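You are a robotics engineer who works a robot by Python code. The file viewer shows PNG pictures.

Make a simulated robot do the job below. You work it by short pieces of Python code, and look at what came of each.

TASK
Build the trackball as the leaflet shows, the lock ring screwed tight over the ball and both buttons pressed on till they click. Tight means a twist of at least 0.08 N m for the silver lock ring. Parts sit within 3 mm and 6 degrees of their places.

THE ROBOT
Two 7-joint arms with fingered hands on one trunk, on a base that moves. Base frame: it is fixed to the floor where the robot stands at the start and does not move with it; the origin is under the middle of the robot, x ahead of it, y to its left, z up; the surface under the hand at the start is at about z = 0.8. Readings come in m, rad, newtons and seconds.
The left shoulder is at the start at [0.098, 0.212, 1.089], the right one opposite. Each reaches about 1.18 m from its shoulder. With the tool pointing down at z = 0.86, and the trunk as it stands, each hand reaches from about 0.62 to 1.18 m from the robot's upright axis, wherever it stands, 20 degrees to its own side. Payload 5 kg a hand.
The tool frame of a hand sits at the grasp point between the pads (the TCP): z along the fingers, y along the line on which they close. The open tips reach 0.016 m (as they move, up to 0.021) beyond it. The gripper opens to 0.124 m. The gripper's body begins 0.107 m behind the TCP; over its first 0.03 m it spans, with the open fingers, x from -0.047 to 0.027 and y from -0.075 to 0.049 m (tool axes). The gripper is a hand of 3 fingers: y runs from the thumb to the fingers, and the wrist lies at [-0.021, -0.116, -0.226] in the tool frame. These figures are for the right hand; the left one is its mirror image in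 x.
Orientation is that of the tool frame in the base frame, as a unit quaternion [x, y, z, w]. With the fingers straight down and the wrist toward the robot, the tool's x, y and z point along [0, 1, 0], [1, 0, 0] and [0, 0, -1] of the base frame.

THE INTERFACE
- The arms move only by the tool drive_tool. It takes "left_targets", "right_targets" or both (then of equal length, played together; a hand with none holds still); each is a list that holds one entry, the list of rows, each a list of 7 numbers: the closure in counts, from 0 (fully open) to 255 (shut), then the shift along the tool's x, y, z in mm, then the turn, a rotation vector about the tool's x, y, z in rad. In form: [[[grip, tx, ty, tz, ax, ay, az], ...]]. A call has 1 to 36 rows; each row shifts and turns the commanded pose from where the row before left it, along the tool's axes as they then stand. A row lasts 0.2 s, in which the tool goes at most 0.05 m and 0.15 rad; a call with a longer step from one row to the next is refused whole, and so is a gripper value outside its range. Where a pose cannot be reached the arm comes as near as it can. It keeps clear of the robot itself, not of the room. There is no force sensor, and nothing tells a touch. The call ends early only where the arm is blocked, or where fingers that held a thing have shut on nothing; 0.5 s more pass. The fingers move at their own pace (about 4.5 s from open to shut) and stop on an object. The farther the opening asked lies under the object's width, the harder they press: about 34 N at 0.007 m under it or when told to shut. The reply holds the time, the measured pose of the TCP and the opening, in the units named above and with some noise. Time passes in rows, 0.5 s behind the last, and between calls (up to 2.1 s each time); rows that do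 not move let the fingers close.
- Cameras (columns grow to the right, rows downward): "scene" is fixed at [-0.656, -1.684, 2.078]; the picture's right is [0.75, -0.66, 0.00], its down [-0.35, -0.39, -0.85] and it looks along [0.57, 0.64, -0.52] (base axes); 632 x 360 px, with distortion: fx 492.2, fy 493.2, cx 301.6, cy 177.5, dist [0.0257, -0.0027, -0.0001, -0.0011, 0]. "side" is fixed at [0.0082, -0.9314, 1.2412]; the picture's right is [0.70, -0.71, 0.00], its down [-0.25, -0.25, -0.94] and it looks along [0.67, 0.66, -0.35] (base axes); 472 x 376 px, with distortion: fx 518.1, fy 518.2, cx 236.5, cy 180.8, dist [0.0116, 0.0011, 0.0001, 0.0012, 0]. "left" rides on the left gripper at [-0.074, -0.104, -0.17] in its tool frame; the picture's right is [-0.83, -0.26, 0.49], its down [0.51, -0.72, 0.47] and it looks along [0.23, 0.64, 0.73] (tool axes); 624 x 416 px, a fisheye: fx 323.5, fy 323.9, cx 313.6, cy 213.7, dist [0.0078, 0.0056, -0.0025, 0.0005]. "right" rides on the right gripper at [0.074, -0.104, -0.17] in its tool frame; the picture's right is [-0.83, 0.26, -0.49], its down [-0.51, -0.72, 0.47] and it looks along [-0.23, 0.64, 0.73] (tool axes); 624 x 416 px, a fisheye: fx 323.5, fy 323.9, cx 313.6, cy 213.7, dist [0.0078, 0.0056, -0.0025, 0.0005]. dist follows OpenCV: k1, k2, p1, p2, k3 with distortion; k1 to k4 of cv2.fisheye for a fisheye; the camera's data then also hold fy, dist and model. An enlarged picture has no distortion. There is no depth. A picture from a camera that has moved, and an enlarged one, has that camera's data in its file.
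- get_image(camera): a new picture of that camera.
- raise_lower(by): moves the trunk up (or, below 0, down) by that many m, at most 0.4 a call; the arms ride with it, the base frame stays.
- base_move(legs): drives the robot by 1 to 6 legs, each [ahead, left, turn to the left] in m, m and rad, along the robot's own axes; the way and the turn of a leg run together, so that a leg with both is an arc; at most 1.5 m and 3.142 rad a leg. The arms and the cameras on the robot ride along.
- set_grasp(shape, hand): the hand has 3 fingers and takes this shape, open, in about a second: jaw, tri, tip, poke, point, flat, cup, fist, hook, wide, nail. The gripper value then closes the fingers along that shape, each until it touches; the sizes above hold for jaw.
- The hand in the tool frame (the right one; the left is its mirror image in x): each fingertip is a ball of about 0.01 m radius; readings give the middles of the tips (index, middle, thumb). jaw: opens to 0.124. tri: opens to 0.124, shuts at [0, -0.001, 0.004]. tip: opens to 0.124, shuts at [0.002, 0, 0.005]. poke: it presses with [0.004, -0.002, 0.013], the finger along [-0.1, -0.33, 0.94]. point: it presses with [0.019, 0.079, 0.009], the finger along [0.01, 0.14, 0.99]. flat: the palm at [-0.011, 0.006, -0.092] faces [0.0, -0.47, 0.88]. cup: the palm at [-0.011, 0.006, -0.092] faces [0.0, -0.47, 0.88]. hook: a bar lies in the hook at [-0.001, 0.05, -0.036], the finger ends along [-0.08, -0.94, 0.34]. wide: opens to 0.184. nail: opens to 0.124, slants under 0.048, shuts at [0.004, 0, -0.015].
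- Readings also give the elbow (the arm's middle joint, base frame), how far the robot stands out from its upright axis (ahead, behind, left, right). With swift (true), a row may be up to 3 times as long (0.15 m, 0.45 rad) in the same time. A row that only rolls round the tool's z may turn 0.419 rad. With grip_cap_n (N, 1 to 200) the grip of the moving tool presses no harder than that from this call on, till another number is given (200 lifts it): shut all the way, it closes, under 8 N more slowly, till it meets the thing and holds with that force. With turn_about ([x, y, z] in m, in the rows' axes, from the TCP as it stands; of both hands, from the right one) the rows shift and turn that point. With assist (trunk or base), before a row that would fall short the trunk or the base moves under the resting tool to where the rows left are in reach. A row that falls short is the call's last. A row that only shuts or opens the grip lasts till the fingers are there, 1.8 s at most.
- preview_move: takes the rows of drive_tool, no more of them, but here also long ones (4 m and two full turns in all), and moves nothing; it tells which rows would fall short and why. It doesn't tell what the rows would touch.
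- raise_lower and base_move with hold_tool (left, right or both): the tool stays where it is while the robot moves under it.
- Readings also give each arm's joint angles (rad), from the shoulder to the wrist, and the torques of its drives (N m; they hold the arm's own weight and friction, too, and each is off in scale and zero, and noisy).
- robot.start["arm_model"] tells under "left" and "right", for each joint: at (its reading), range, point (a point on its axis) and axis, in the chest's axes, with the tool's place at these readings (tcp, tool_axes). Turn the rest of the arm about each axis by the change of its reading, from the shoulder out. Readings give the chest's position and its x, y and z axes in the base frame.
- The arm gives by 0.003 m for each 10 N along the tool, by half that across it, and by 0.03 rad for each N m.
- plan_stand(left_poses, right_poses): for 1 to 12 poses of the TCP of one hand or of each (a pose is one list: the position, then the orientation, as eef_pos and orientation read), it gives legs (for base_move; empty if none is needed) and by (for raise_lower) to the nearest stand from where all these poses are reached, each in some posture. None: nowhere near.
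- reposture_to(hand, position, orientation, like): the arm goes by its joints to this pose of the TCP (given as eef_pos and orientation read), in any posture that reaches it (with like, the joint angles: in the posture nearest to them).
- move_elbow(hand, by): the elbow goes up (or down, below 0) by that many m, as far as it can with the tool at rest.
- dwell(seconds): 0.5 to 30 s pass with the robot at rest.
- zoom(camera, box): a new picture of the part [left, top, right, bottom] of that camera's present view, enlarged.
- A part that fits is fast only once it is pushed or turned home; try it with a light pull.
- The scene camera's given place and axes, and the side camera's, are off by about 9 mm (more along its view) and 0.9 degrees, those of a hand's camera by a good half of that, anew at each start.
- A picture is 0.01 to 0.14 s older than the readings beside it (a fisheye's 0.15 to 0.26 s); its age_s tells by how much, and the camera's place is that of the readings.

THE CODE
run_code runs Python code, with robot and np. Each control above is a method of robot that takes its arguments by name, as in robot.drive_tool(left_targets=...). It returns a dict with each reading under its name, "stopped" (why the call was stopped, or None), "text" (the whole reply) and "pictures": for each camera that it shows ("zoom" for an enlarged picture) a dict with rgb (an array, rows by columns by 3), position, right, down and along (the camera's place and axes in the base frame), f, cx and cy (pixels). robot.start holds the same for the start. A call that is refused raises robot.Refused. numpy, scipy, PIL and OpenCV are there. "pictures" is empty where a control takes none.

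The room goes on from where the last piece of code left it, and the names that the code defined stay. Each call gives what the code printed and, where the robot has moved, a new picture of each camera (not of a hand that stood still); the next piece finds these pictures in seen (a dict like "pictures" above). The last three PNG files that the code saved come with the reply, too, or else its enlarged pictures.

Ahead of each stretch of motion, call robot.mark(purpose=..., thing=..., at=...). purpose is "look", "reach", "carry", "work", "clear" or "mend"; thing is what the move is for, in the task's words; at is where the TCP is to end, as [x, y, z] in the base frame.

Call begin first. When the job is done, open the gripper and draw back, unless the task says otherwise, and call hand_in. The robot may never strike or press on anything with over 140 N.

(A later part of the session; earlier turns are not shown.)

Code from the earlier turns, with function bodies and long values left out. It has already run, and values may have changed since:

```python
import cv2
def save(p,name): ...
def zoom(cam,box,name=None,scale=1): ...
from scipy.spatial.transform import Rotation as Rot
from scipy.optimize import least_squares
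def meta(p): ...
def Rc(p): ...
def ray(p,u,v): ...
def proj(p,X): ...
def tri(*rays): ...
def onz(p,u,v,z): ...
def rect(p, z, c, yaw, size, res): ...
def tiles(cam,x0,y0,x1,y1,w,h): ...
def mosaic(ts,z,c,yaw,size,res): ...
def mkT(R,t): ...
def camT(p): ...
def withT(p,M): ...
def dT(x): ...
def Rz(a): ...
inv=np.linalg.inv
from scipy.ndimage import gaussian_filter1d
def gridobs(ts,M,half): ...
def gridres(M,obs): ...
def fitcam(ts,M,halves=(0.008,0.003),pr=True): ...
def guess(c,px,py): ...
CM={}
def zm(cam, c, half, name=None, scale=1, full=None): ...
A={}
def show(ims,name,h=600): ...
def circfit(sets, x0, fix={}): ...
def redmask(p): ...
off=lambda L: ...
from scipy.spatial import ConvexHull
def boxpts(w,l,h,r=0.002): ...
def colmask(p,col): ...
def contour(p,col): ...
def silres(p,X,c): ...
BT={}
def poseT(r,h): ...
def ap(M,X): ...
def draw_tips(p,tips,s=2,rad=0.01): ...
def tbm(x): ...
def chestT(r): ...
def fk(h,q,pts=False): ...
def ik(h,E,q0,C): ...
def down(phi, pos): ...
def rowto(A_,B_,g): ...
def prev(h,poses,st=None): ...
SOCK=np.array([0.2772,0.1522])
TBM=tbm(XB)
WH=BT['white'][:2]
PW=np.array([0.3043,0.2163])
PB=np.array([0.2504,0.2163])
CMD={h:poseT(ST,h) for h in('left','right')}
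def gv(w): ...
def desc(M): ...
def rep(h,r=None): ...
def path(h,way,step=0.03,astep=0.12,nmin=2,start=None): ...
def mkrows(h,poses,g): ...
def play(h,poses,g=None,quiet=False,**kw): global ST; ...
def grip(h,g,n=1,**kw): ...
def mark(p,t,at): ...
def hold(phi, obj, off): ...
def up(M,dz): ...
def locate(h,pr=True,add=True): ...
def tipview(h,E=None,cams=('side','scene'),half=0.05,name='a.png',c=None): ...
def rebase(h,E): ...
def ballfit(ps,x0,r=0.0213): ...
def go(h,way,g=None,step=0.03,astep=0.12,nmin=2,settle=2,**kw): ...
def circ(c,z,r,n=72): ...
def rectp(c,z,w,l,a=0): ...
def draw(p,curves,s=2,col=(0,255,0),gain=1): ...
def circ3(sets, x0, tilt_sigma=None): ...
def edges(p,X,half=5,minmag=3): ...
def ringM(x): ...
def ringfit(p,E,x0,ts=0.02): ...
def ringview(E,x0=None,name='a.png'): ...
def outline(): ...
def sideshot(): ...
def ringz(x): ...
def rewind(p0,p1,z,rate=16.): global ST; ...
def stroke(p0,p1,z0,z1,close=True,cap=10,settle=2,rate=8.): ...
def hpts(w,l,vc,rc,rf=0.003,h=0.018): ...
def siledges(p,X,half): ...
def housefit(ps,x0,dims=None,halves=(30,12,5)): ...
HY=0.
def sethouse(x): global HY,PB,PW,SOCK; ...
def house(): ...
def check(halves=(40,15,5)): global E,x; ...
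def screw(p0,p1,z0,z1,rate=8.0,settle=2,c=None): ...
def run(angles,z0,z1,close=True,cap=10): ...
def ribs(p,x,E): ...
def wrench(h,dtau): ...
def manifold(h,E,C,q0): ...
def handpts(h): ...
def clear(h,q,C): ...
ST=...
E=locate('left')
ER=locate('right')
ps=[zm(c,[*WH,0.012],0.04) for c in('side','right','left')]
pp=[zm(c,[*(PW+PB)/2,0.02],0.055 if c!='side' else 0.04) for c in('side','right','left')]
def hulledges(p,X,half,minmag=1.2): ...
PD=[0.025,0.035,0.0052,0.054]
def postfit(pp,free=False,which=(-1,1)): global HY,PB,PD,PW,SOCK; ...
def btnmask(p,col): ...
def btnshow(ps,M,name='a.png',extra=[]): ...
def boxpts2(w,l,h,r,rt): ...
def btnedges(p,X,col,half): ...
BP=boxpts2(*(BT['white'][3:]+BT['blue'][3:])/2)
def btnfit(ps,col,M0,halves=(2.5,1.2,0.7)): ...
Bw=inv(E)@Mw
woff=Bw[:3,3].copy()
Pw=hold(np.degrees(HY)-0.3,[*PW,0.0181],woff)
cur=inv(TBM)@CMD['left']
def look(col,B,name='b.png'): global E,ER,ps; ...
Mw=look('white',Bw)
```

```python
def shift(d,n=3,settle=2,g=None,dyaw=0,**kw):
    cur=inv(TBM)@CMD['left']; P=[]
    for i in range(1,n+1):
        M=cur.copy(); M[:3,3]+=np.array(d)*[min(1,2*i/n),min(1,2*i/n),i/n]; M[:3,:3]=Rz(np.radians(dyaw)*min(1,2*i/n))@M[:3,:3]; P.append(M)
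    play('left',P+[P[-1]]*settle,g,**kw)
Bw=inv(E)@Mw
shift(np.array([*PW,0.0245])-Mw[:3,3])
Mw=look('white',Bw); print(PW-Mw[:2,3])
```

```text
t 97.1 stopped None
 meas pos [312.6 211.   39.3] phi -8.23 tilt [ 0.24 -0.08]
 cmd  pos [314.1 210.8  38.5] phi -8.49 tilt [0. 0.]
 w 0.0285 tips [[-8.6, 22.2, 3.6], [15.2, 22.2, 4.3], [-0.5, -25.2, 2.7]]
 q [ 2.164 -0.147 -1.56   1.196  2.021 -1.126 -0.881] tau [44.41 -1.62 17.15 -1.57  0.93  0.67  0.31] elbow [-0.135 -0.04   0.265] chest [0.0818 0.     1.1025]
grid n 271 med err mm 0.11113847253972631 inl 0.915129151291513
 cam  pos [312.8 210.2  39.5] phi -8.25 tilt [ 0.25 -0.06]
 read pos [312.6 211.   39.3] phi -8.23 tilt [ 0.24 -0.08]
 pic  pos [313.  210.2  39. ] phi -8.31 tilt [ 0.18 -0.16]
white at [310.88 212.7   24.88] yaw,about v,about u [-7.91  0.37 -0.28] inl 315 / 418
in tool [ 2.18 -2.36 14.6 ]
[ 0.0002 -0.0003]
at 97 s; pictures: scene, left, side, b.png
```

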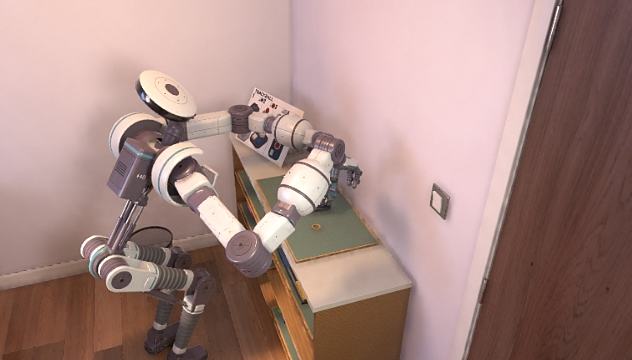

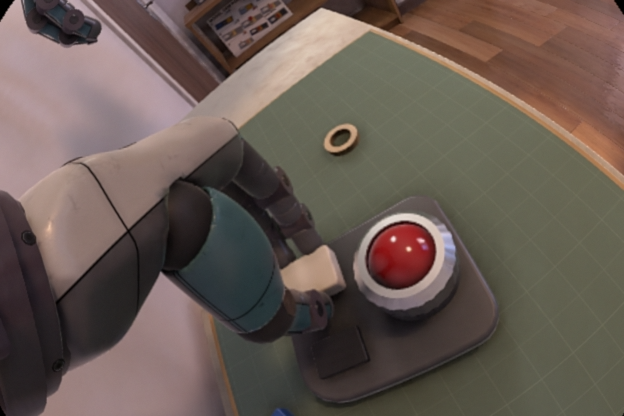

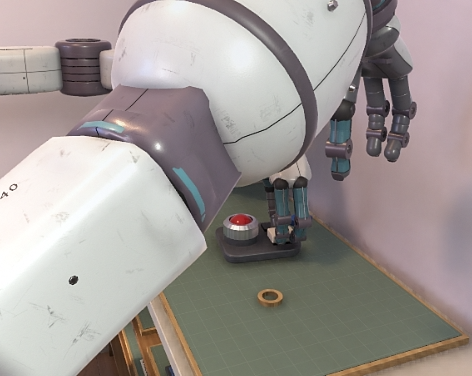

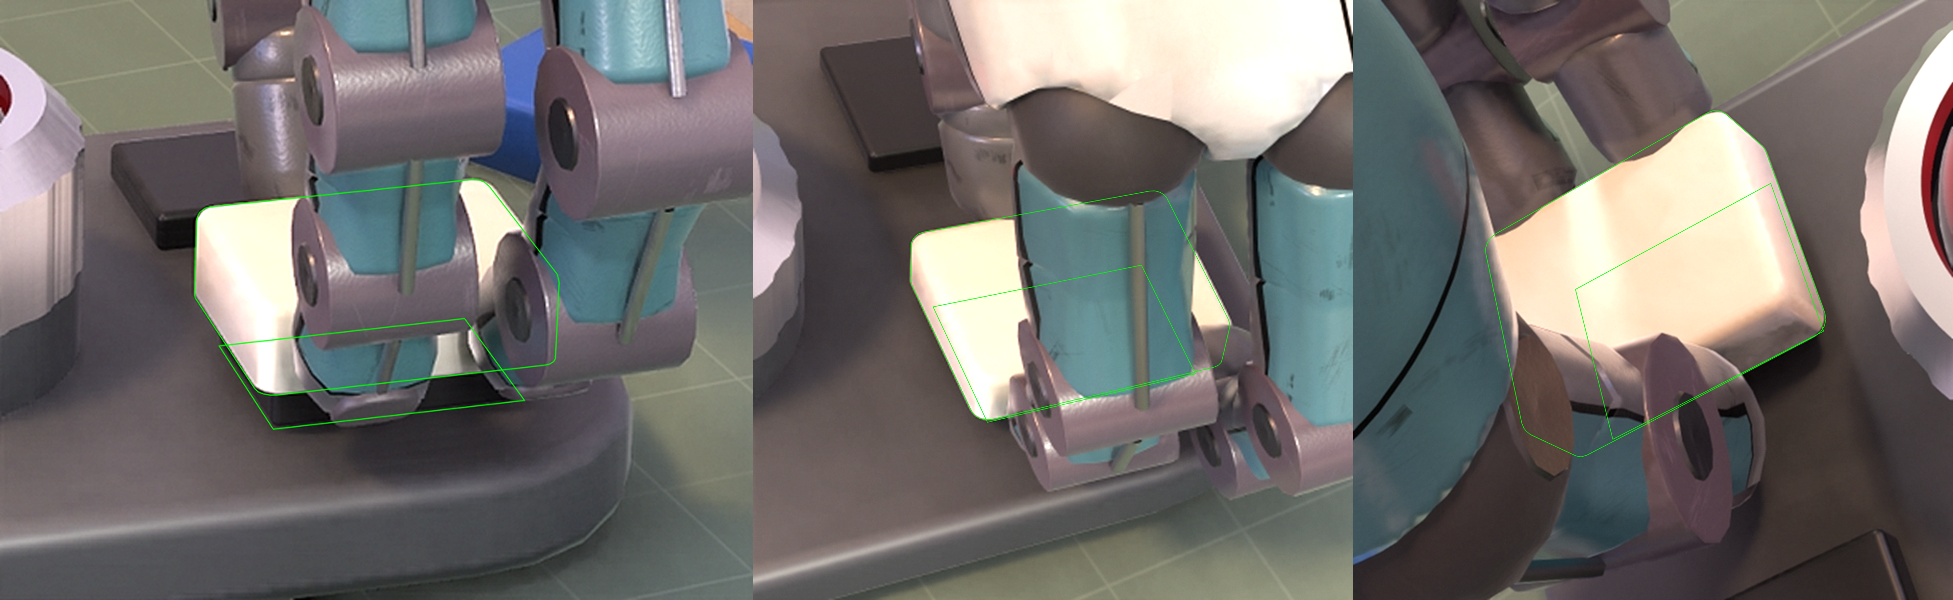

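```python
mark('work','white button',Pw[:3,3])
tauL=np.array(ST['left_joint torques']); zoff=E[2,3]-(inv(TBM)@CMD['left'])[2,3]
shift([0.0001,-0.0002,-0.0075],n=4,grip_cap_n=20)
Mw=look('white',Bw); print(PW-Mw[:2,3],'lag',E[2,3]-(inv(TBM)@CMD['left'])[2,3]-zoff, np.array(ST['left_joint torques'])-tauL, wrench('left',None)[:,2])
```

```text
t 98.4 stopped None
 meas pos [313.8 210.2  34.4] phi -8.45 tilt [ 0.24 -0.08]
 cmd  pos [314.2 210.6  31. ] phi -8.49 tilt [0. 0.]
 w 0.0272 tips [[-8.4, 21.8, 4.3], [15.9, 21.4, 3.9], [-0.5, -25.2, 2.7]]
 q [ 2.154 -0.15  -1.562  1.192  2.014 -1.124 -0.887] tau [41.81 -0.22 14.3  -2.84 -0.64  0.67 -0.01] elbow [-0.136 -0.034  0.263] chest [0.0813 0.0006 1.1047]
grid n 267 med err mm 0.11572783680025012 inl 0.9250936329588015
 cam  pos [313.4 209.9  33.8] phi -8.30 tilt [ 0.25 -0.03]
 read pos [313.8 210.2  34.4] phi -8.45 tilt [ 0.24 -0.08]
 pic  pos [314.9 211.1  34.1] phi -8.31 tilt [ 0.33 -0.09]
white at [311.33 212.61  19.54] yaw,about v,about u [-8.13 -0.8  -0.27] inl 314 / 384
in tool [ 2.43 -2.48 14.22]
[-0.0003 -0.0002] lag 0.0017842089722910348 [-2.6   1.4  -2.85 -1.27 -1.57  0.   -0.32] [ 0.5238 -0.026   0.5314  0.0225  0.0967  0.0601  0.013 ]
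at 98 s; pictures: scene, left, side, b.png
```

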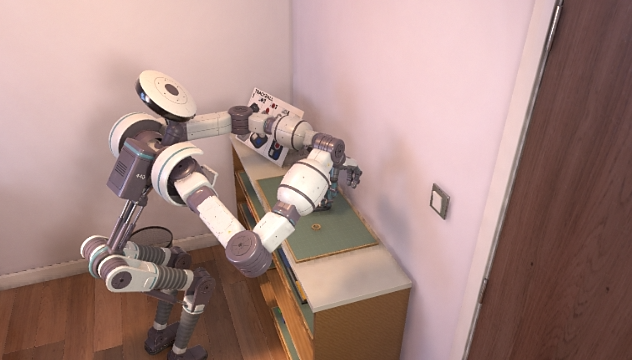

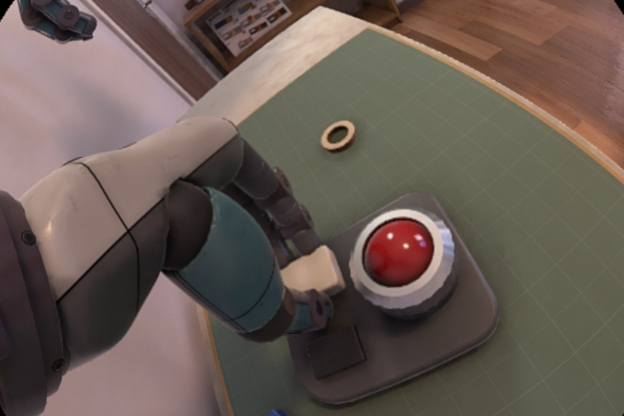

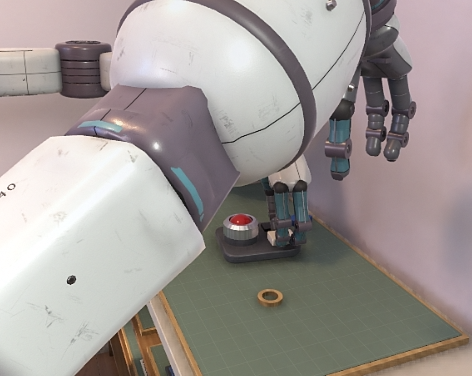

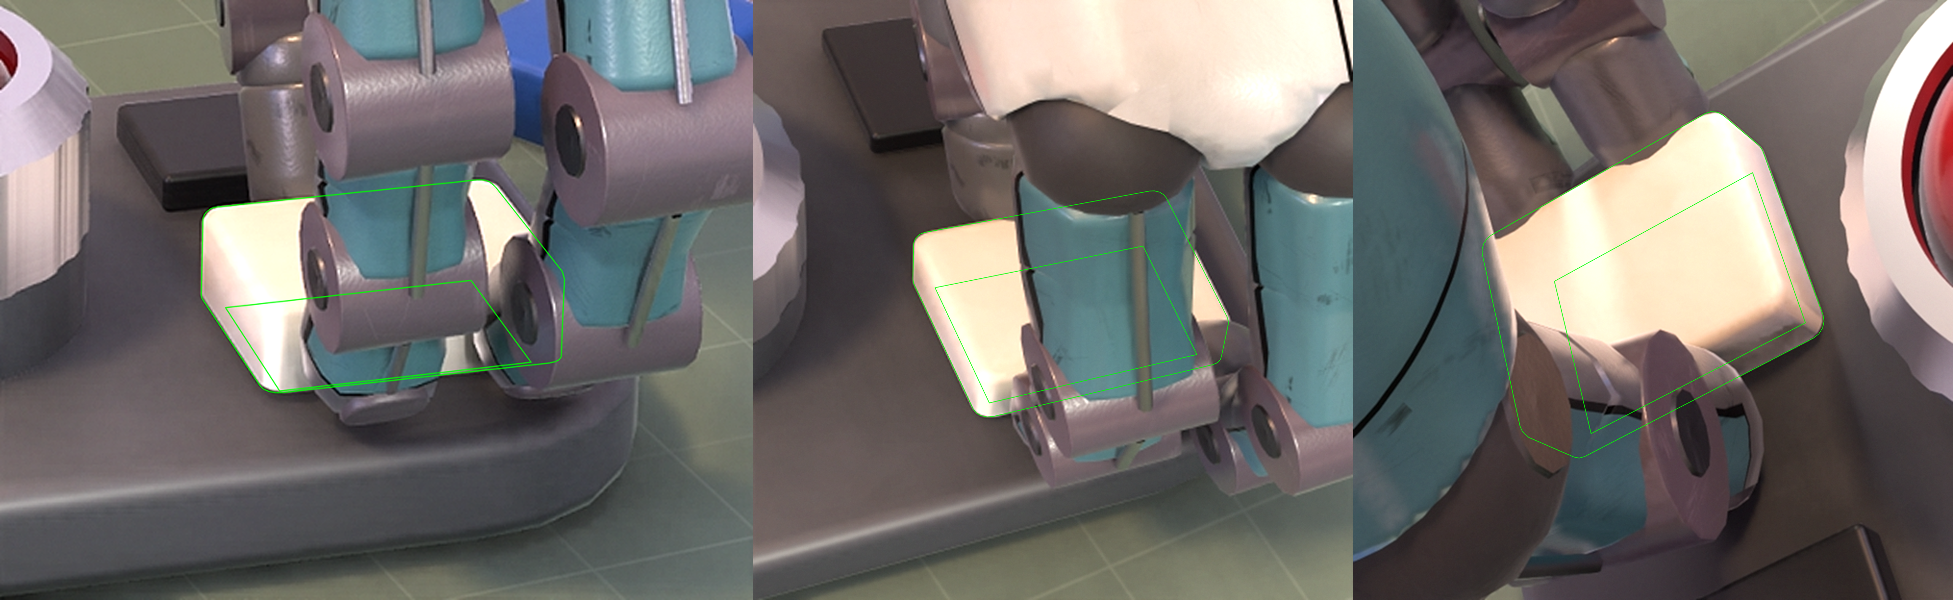

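```python
shift([0,0,-0.004],n=2)
Mw=look('white',Bw); print(PW-Mw[:2,3],'lag',E[2,3]-(inv(TBM)@CMD['left'])[2,3]-zoff, np.array(ST['left_joint torques'])-tauL)
```

```text
t 99.3 stopped None
 meas pos [313.6 209.8  34.1] phi -8.09 tilt [-0.01  0.11]
 cmd  pos [314.2 210.6  27. ] phi -8.49 tilt [0. 0.]
 w 0.0272 tips [[-8.4, 21.8, 4.3], [15.9, 21.4, 3.9], [0.9, -24.9, 2.7]]
 q [ 2.155 -0.148 -1.562  1.196  2.011 -1.122 -0.881] tau [39.3  -0.21  9.4  -1.19 -0.21 -0.02  0.22] elbow [-0.136 -0.034  0.263] chest [0.0812 0.0007 1.1047]
grid n 265 med err mm 0.10909606849421327 inl 0.9283018867924528
 cam  pos [313.2 209.6  33.5] phi -8.22 tilt [0.14 0.08]
 read pos [313.6 209.8  34.1] phi -8.09 tilt [-0.01  0.11]
 pic  pos [314.1 208.8  32.7] phi -8.34 tilt [ 0.04 -0.04]
white at [311.25 212.61  19.43] yaw,about v,about u [-8.18 -0.58 -0.  ] inl 315 / 378
in tool [ 2.72 -2.37 14.05]
[-0.0002 -0.0002] lag 0.005493037803977835 [-5.11  1.41 -7.75  0.38 -1.14 -0.69 -0.09]
at 99 s; pictures: scene, side, b.png
```

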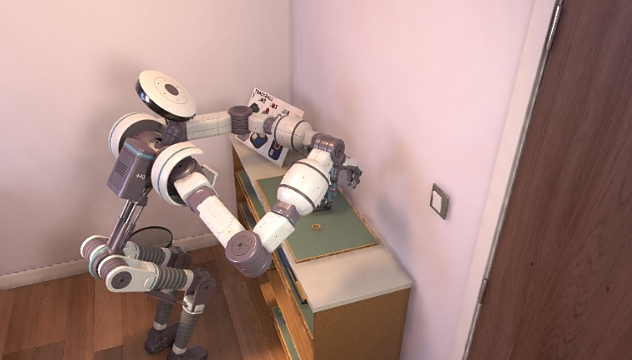

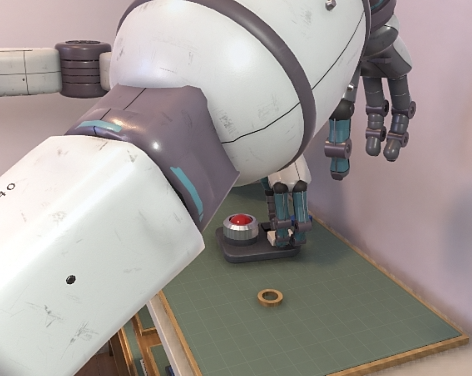

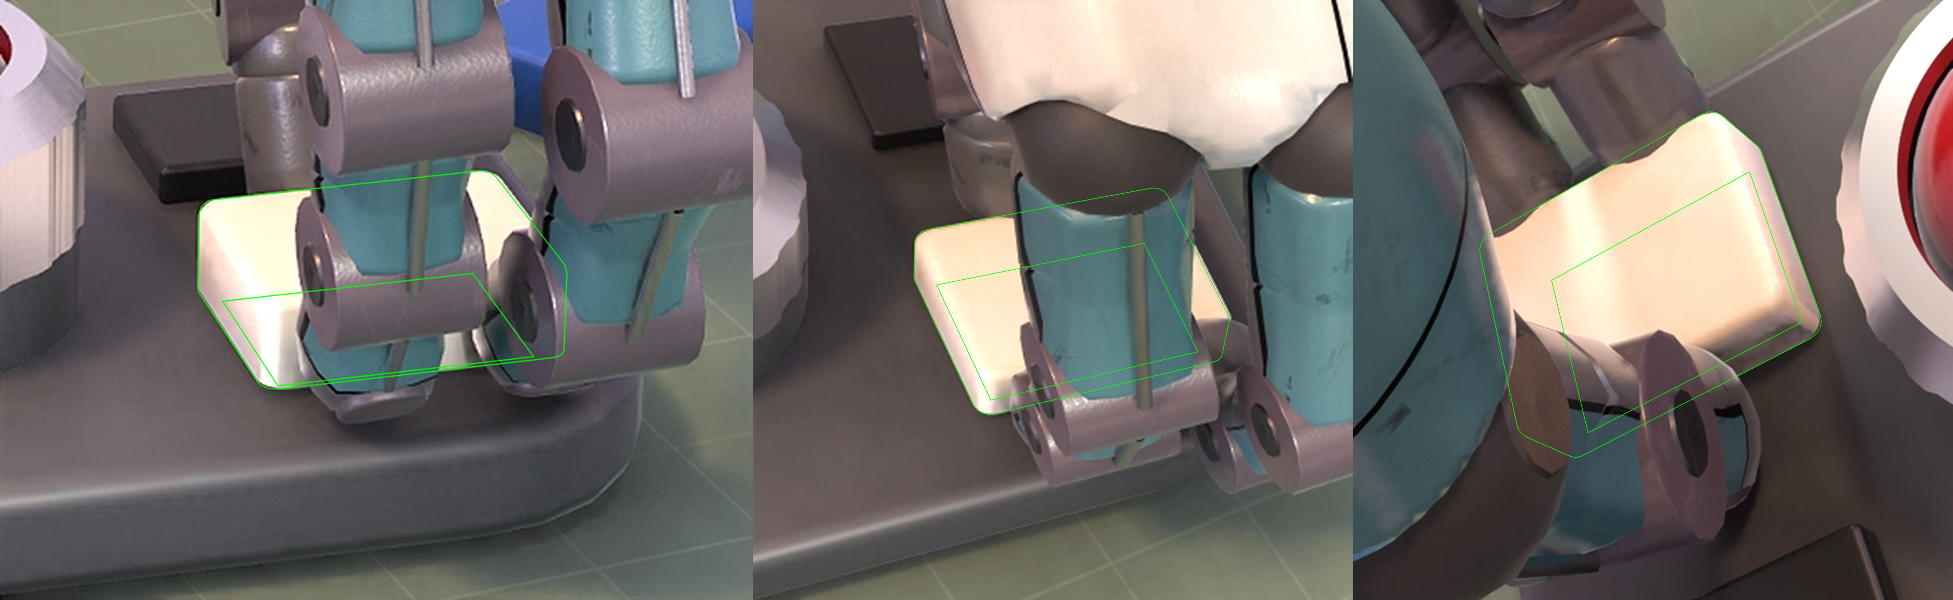

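```python
SB2=[232,205,312,269]
def s2shot(): return withT(zoom('side',SB2),CM['side'])
a0=s2shot()
shift([0,0,0.008],n=3,grip_cap_n=12)
Mw=look('white',Bw); print(PW-Mw[:2,3],'lag',E[2,3]-(inv(TBM)@CMD['left'])[2,3]-zoff, np.array(ST['left_joint torques'])-tauL)
a1=s2shot()
show([draw(p,house()[4:],gain=1.4) for p in(a0,a1)],'a.png',752)
```

```text
t 100.5 stopped None
 meas pos [313.9 211.   35.7] phi -8.23 tilt [ 0.24 -0.08]
 cmd  pos [314.2 210.6  35. ] phi -8.49 tilt [0. 0.]
 w 0.0264 tips [[-7.9, 21.8, 4.3], [16.0, 22.8, 4.9], [0.6, -25.1, 3.4]]
 q [ 2.154 -0.148 -1.557  1.194  2.011 -1.127 -0.883] tau [45.07 -0.27 15.09 -1.27  0.13  0.73  0.17] elbow [-0.136 -0.034  0.263] chest [0.0818 0.0002 1.1046]
grid n 267 med err mm 0.11008760516133254 inl 0.9213483146067416
 cam  pos [312.9 210.4  34.8] phi -8.30 tilt [ 0.25 -0.09]
 read pos [313.9 211.   35.7] phi -8.23 tilt [ 0.24 -0.08]
 pic  pos [314.4 209.7  34. ] phi -8.41 tilt [ 0.22 -0.27]
white at [310.92 212.65  19.99] yaw,about v,about u [-8.18 -0.13 -1.68] inl 324 / 422
in tool [ 1.95 -2.4  14.76]
[ 0.0001 -0.0002] lag -0.0012286529895716714 [ 0.66  1.35 -2.06  0.3  -0.8   0.06 -0.14]
at 101 s; pictures: scene, side, b.png, a.png
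```

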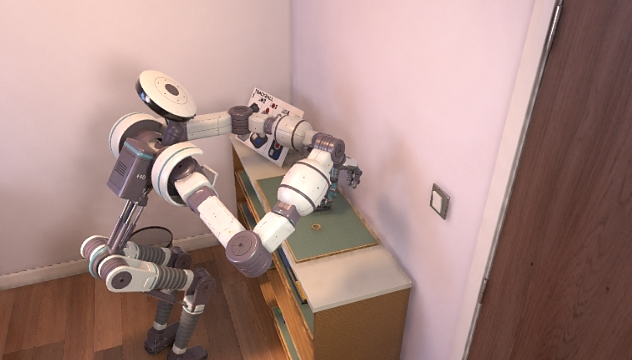

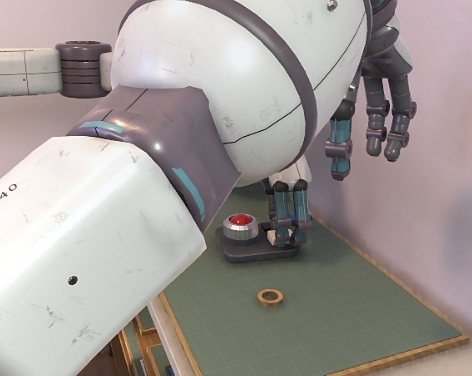

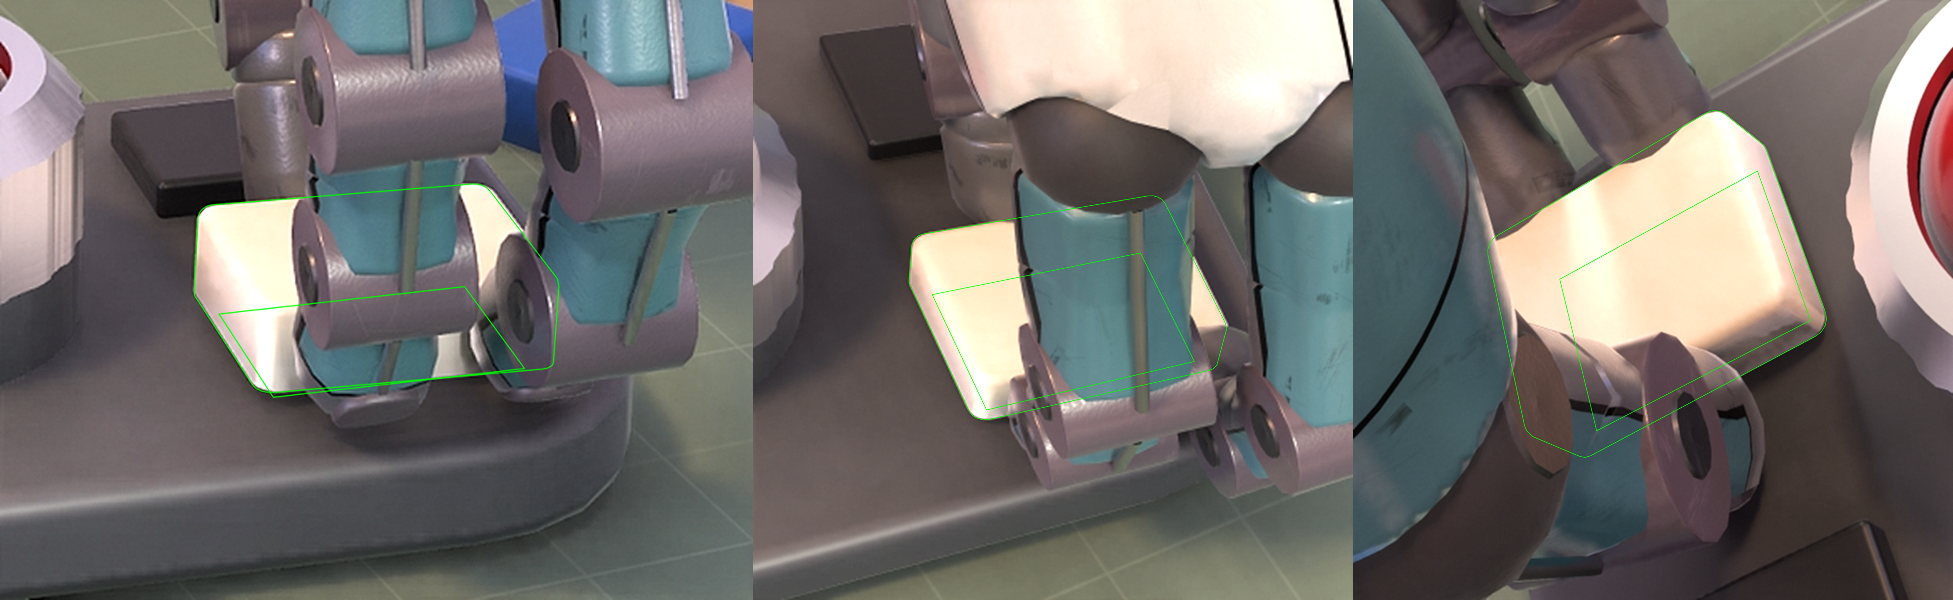

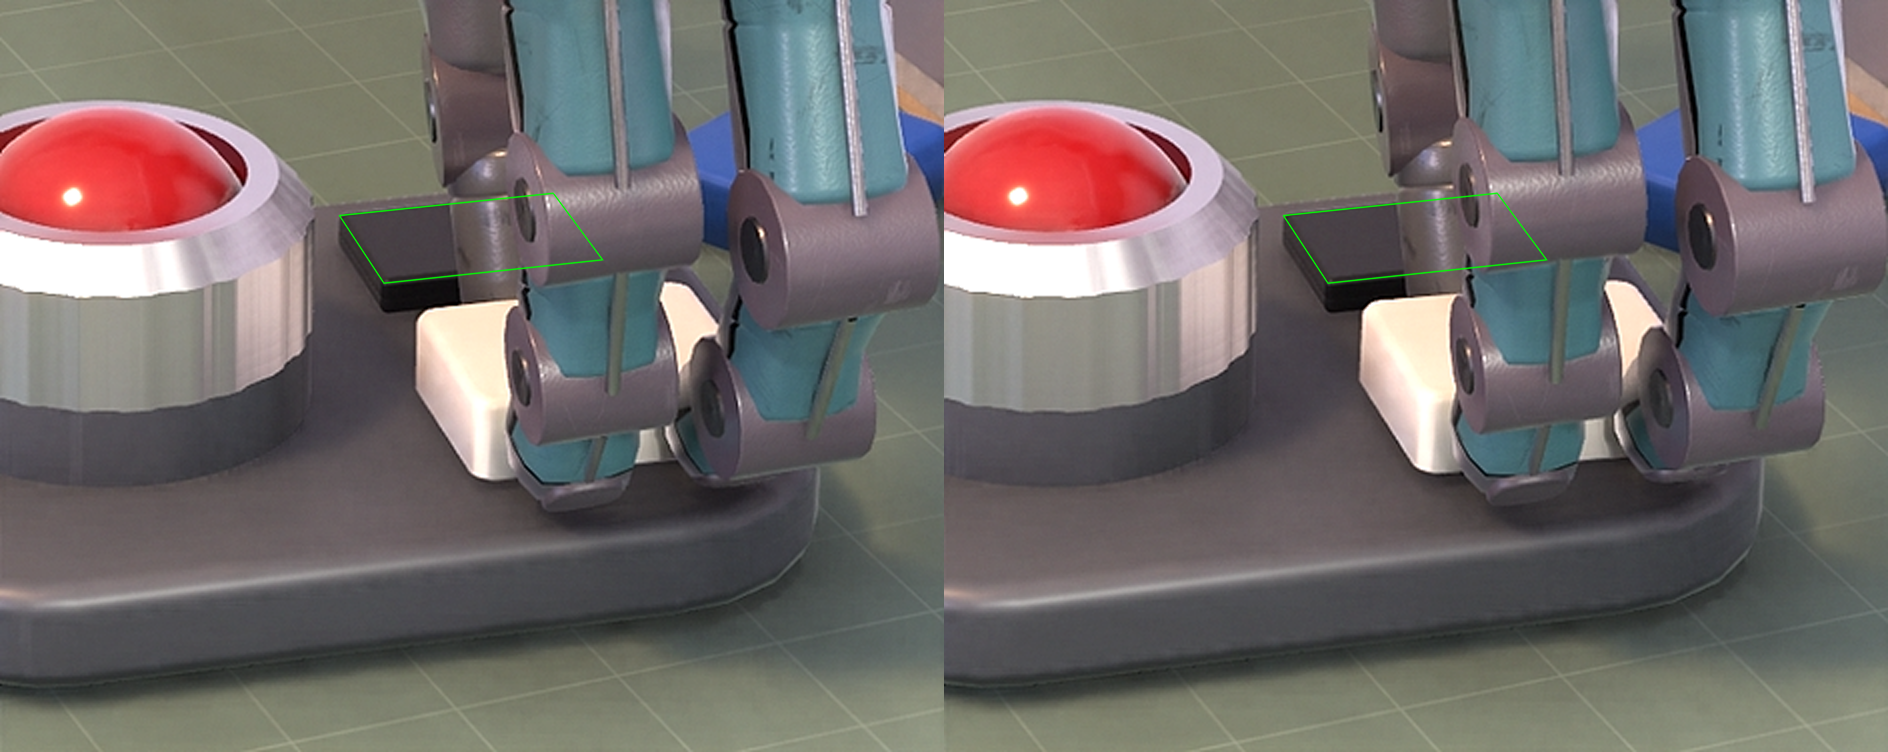

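```python
cur=inv(TBM)@CMD['left']; Gw2=cur.copy()
top=cur@mkT(np.eye(3),[-0.0005,-0.002,0]); top[2,3]=0.0515
mark('work','white button',up(top,-0.006)[:3,3])
P=[cur,up(cur,0.006),up(cur,0.013),top,top,top]
play('left',P,[gv(0.037)]*5+[gv(0.001)],grip_cap_n=8)
E=locate('left'); a2=s2shot()
ps=[zm(c,[*PW,0.03],0.04) for c in('side','right','left')]
Mw=btnfit(ps,'white',Mw); btnshow(ps,Mw,'b.png')
tauL=np.array(ST['left_joint torques']); zoff=E[2,3]-(inv(TBM)@CMD['left'])[2,3]
```

```text
t 104.2 stopped None
 meas pos [311.4 209.7  51.8] phi -8.23 tilt [ 0.24 -0.08]
 cmd  pos [312.2 210.4  51.5] phi -8.49 tilt [0. 0.]
 w 0.0001 tips [[-9.4, 5.4, 5.4], [15.5, 6.3, 3.9], [0.3, -9.2, 4.4]]
 q [ 2.176 -0.147 -1.552  1.197  2.028 -1.134 -0.876] tau [45.96  0.59 17.83 -0.96  0.97  0.58  0.23] elbow [-0.138 -0.038  0.271] chest [0.0815 0.0003 1.1046]
grid n 282 med err mm 0.11350815089206101 inl 0.9184397163120568
 cam  pos [311.8 210.3  51.4] phi -8.24 tilt [ 0.25 -0.06]
 read pos [311.4 209.7  51.8] phi -8.23 tilt [ 0.24 -0.08]
 pic  pos [313.2 210.5  51.2] phi -8.31 tilt [ 0.12 -0.24]
white at [311.23 212.41  19.74] yaw,about v,about u [-7.87 -0.48  0.  ] inl 384 / 461
at 104 s; pictures: scene, left, side, b.png
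```

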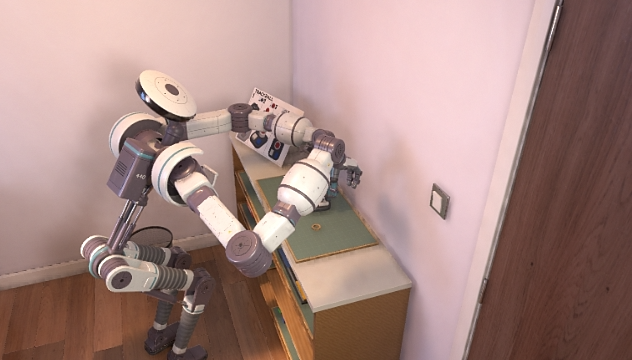

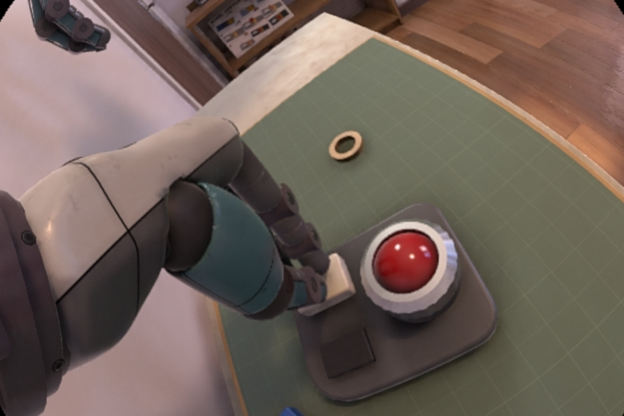

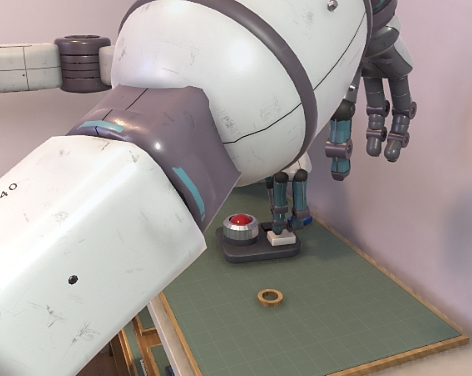

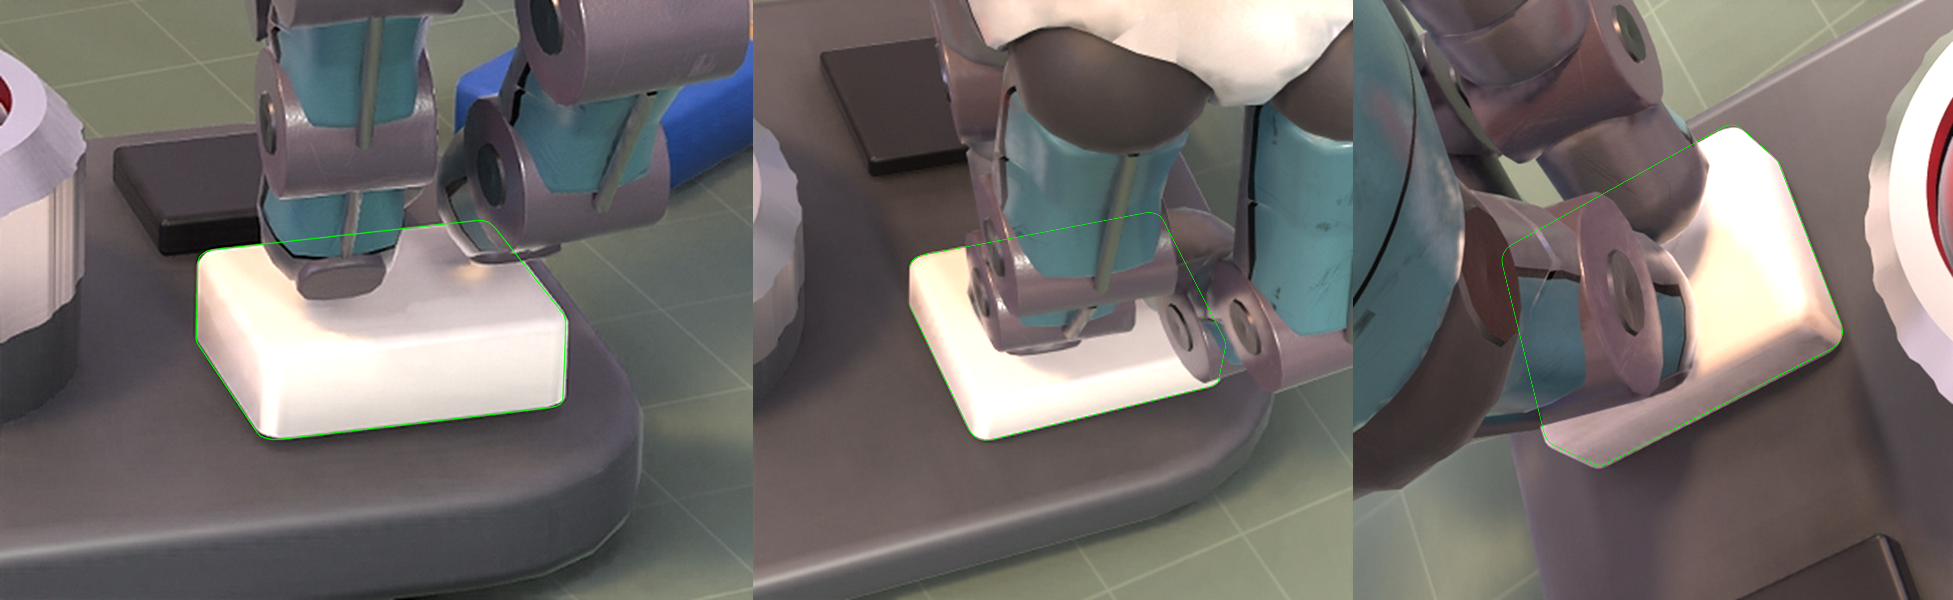

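```python
shift([0,0.0005,-0.0105],n=4,settle=1,grip_cap_n=20)
E=locate('left'); ER=locate('right',pr=False); a3=s2shot()
ps=[zm(c,[*PW,0.03],0.04) for c in('side','right','left')]
Mw=btnfit(ps,'white',Mw); btnshow(ps,Mw,'b.png')
print('lag',E[2,3]-(inv(TBM)@CMD['left'])[2,3]-zoff, np.array(ST['left_joint torques'])-tauL)
show([draw(p,house()[4:],gain=1.4) for p in(a2,a3)],'a.png',752)
```

```text
t 105.3 stopped None
 meas pos [310.2 209.5  46. ] phi -8.20 tilt [0.11 0.01]
 cmd  pos [312.2 210.9  41. ] phi -8.49 tilt [0. 0.]
 w 0.0001 tips [[-7.9, 4.7, 3.5], [15.6, 2.7, 2.7], [1.3, -6.9, 2.9]]
 q [ 2.168 -0.145 -1.553  1.197  2.019 -1.133 -0.878] tau [38.63 -1.87  9.92 -1.16  0.04  0.51  0.1 ] elbow [-0.136 -0.04   0.269] chest [0.0806 0.0004 1.1052]
grid n 273 med err mm 0.11350915490036806 inl 0.9230769230769231
 cam  pos [310.7 209.8  46.6] phi -8.18 tilt [0.21 0.01]
 read pos [310.2 209.5  46. ] phi -8.20 tilt [0.11 0.01]
 pic  pos [311.7 210.2  44.8] phi -8.28 tilt [ 0.11 -0.17]
white at [310.95 212.24  18.78] yaw,about v,about u [-8.4   0.96  0.03] inl 382 / 459
lag 0.005639657440597967 [-7.33 -2.46 -7.91 -0.2  -0.93 -0.07 -0.13]
at 105 s; pictures: scene, left, side, b.png, a.png
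```

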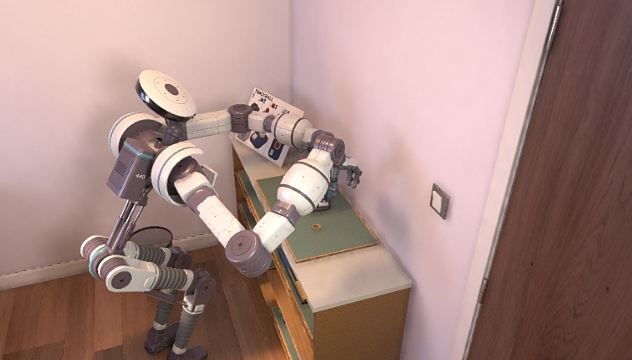

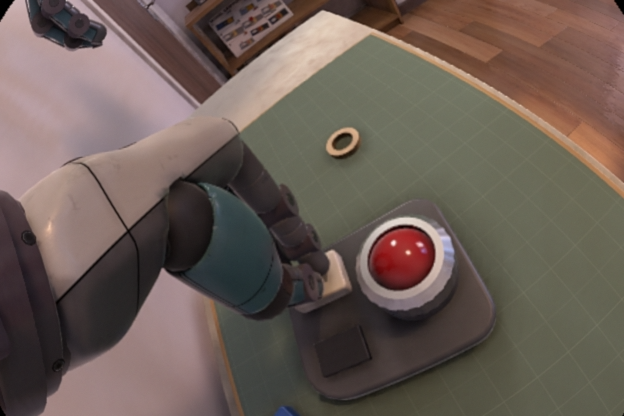

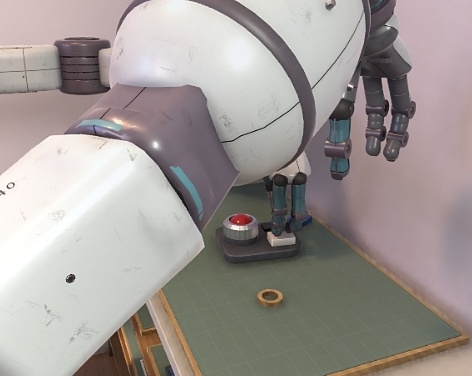

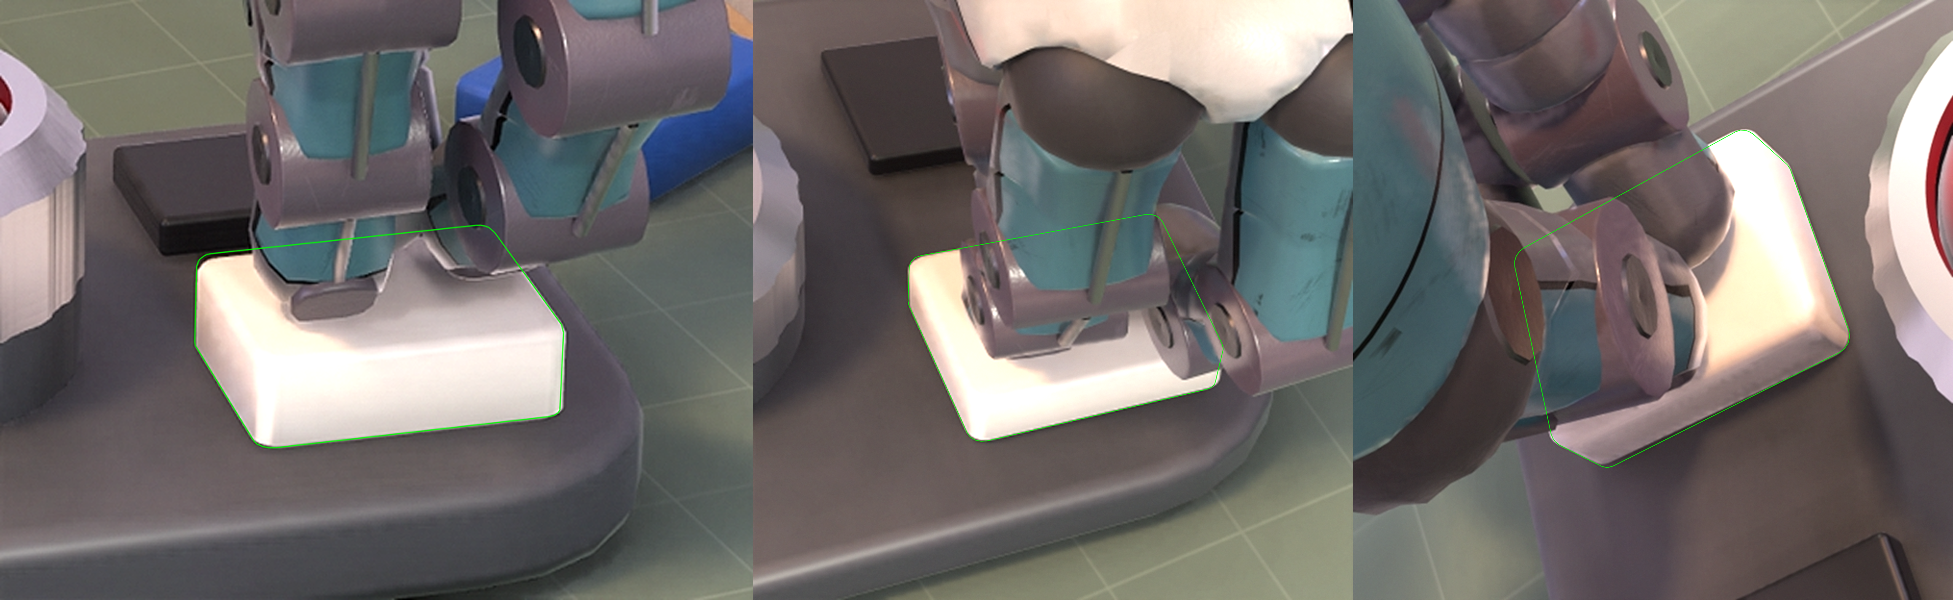

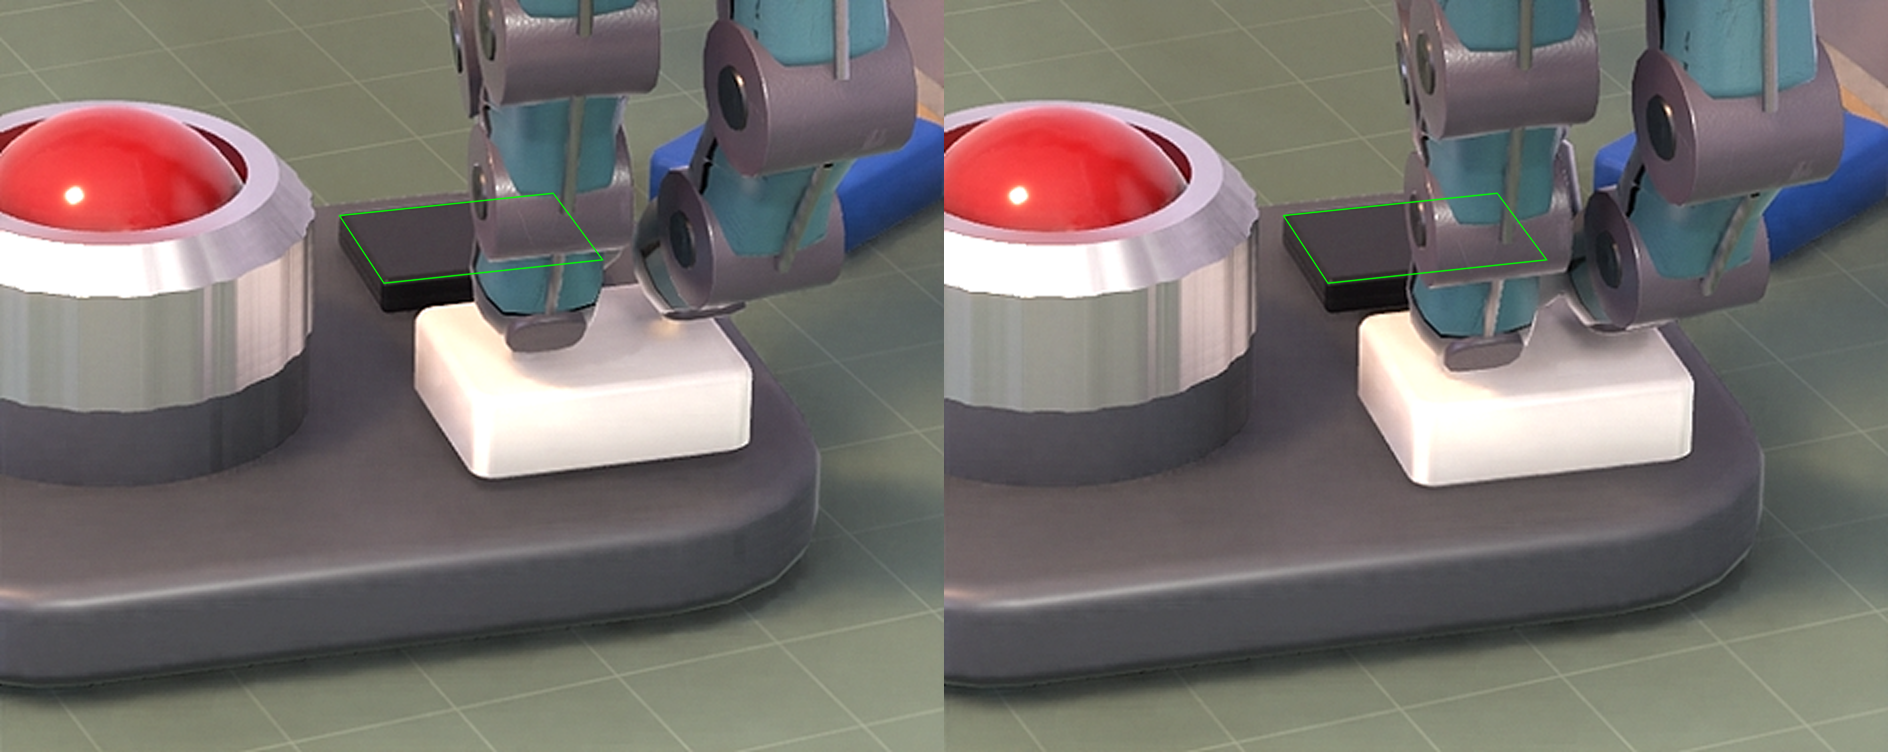

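```python
def edgey(p,x0,x1,y0,y1,sign=-1,ch=None):
    im=p['rgb'].astype(float); g=(im.mean(2) if ch is None else im[...,ch])[y0:y1,x0:x1]
    d=sign*gaussian_filter1d(g,1.0,axis=0,order=1); k=d[1:-1].argmax(0)+1; j=np.arange(d.shape[1])
    return (y0+k+0.5*(d[k-1,j]-d[k+1,j])/(d[k-1,j]-2*d[k,j]+d[k+1,j])).mean()
wy=lambda p: round(edgey(p,255,350,222,250),2)
shift([0,0,-0.003],n=1,settle=1)
a4=s2shot(); print(np.array(ST['left_joint torques'])-tauL)
low=Gw2.copy(); low[2,3]=0.0342
play('left',[up(top,-0.006),top,top,up(low,0.011),up(low,0.004),low,low],[gv(0.001)]*2+[gv(0.039)]*5)
a5=s2shot(); E=locate('left')
print([wy(p) for p in(a2,a3,a4)],[round(edgey(p,240,250,225,250),2) for p in(a2,a3,a4,a5)])
show([draw(p,house()[4:],gain=1.4) for p in(a4,a5)],'a.png',752)
```

```text
t 106.0 stopped None
 meas pos [310.4 209.6  45.9] phi -8.56 tilt [-0.11 -0.01]
 cmd  pos [312.2 210.9  38. ] phi -8.49 tilt [0. 0.]
 w 0.0001 tips [[-7.9, 4.7, 3.5], [15.6, 2.7, 2.7], [1.3, -6.9, 2.9]]
 q [ 2.166 -0.148 -1.552  1.192  2.019 -1.14  -0.885] tau [34.57 -2.83  9.35 -0.81 -0.12  0.66  0.11] elbow [-0.133 -0.039  0.266] chest [0.0803 0.0009 1.1052]
[-11.39  -3.42  -8.48   0.15  -1.09   0.08  -0.12]
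t 108.2 stopped None
 meas pos [312.6 208.4  35.7] phi -8.59 tilt [ 0.13 -0.1 ]
 cmd  pos [314.2 210.6  34.2] phi -8.49 tilt [0. 0.]
 w 0.0378 tips [[-8.1, 28.3, 4.9], [16.0, 28.8, 4.0], [-0.6, -29.6, 3.5]]
 q [ 2.157 -0.15  -1.562  1.192  2.018 -1.127 -0.89 ] tau [45.72 -1.46 16.35 -1.6   0.8   0.77  0.33] elbow [-0.136 -0.04   0.265] chest [0.0811 0.0013 1.1054]
grid n 267 med err mm 0.11301546917955041 inl 0.9288389513108615
 cam  pos [312.9 209.6  37.7] phi -8.67 tilt [ 0.13 -0.1 ]
 read pos [312.6 208.4  35.7] phi -8.59 tilt [ 0.13 -0.1 ]
 pic  pos [314.3 210.3  36.2] phi -8.65 tilt [ 0.13 -0.17]
[np.float64(232.21), np.float64(236.24), np.float64(236.28)] [np.float64(238.29), np.float64(242.25), np.float64(242.3), np.float64(242.29)]
at 108 s; pictures: scene, left, side, a.png
```

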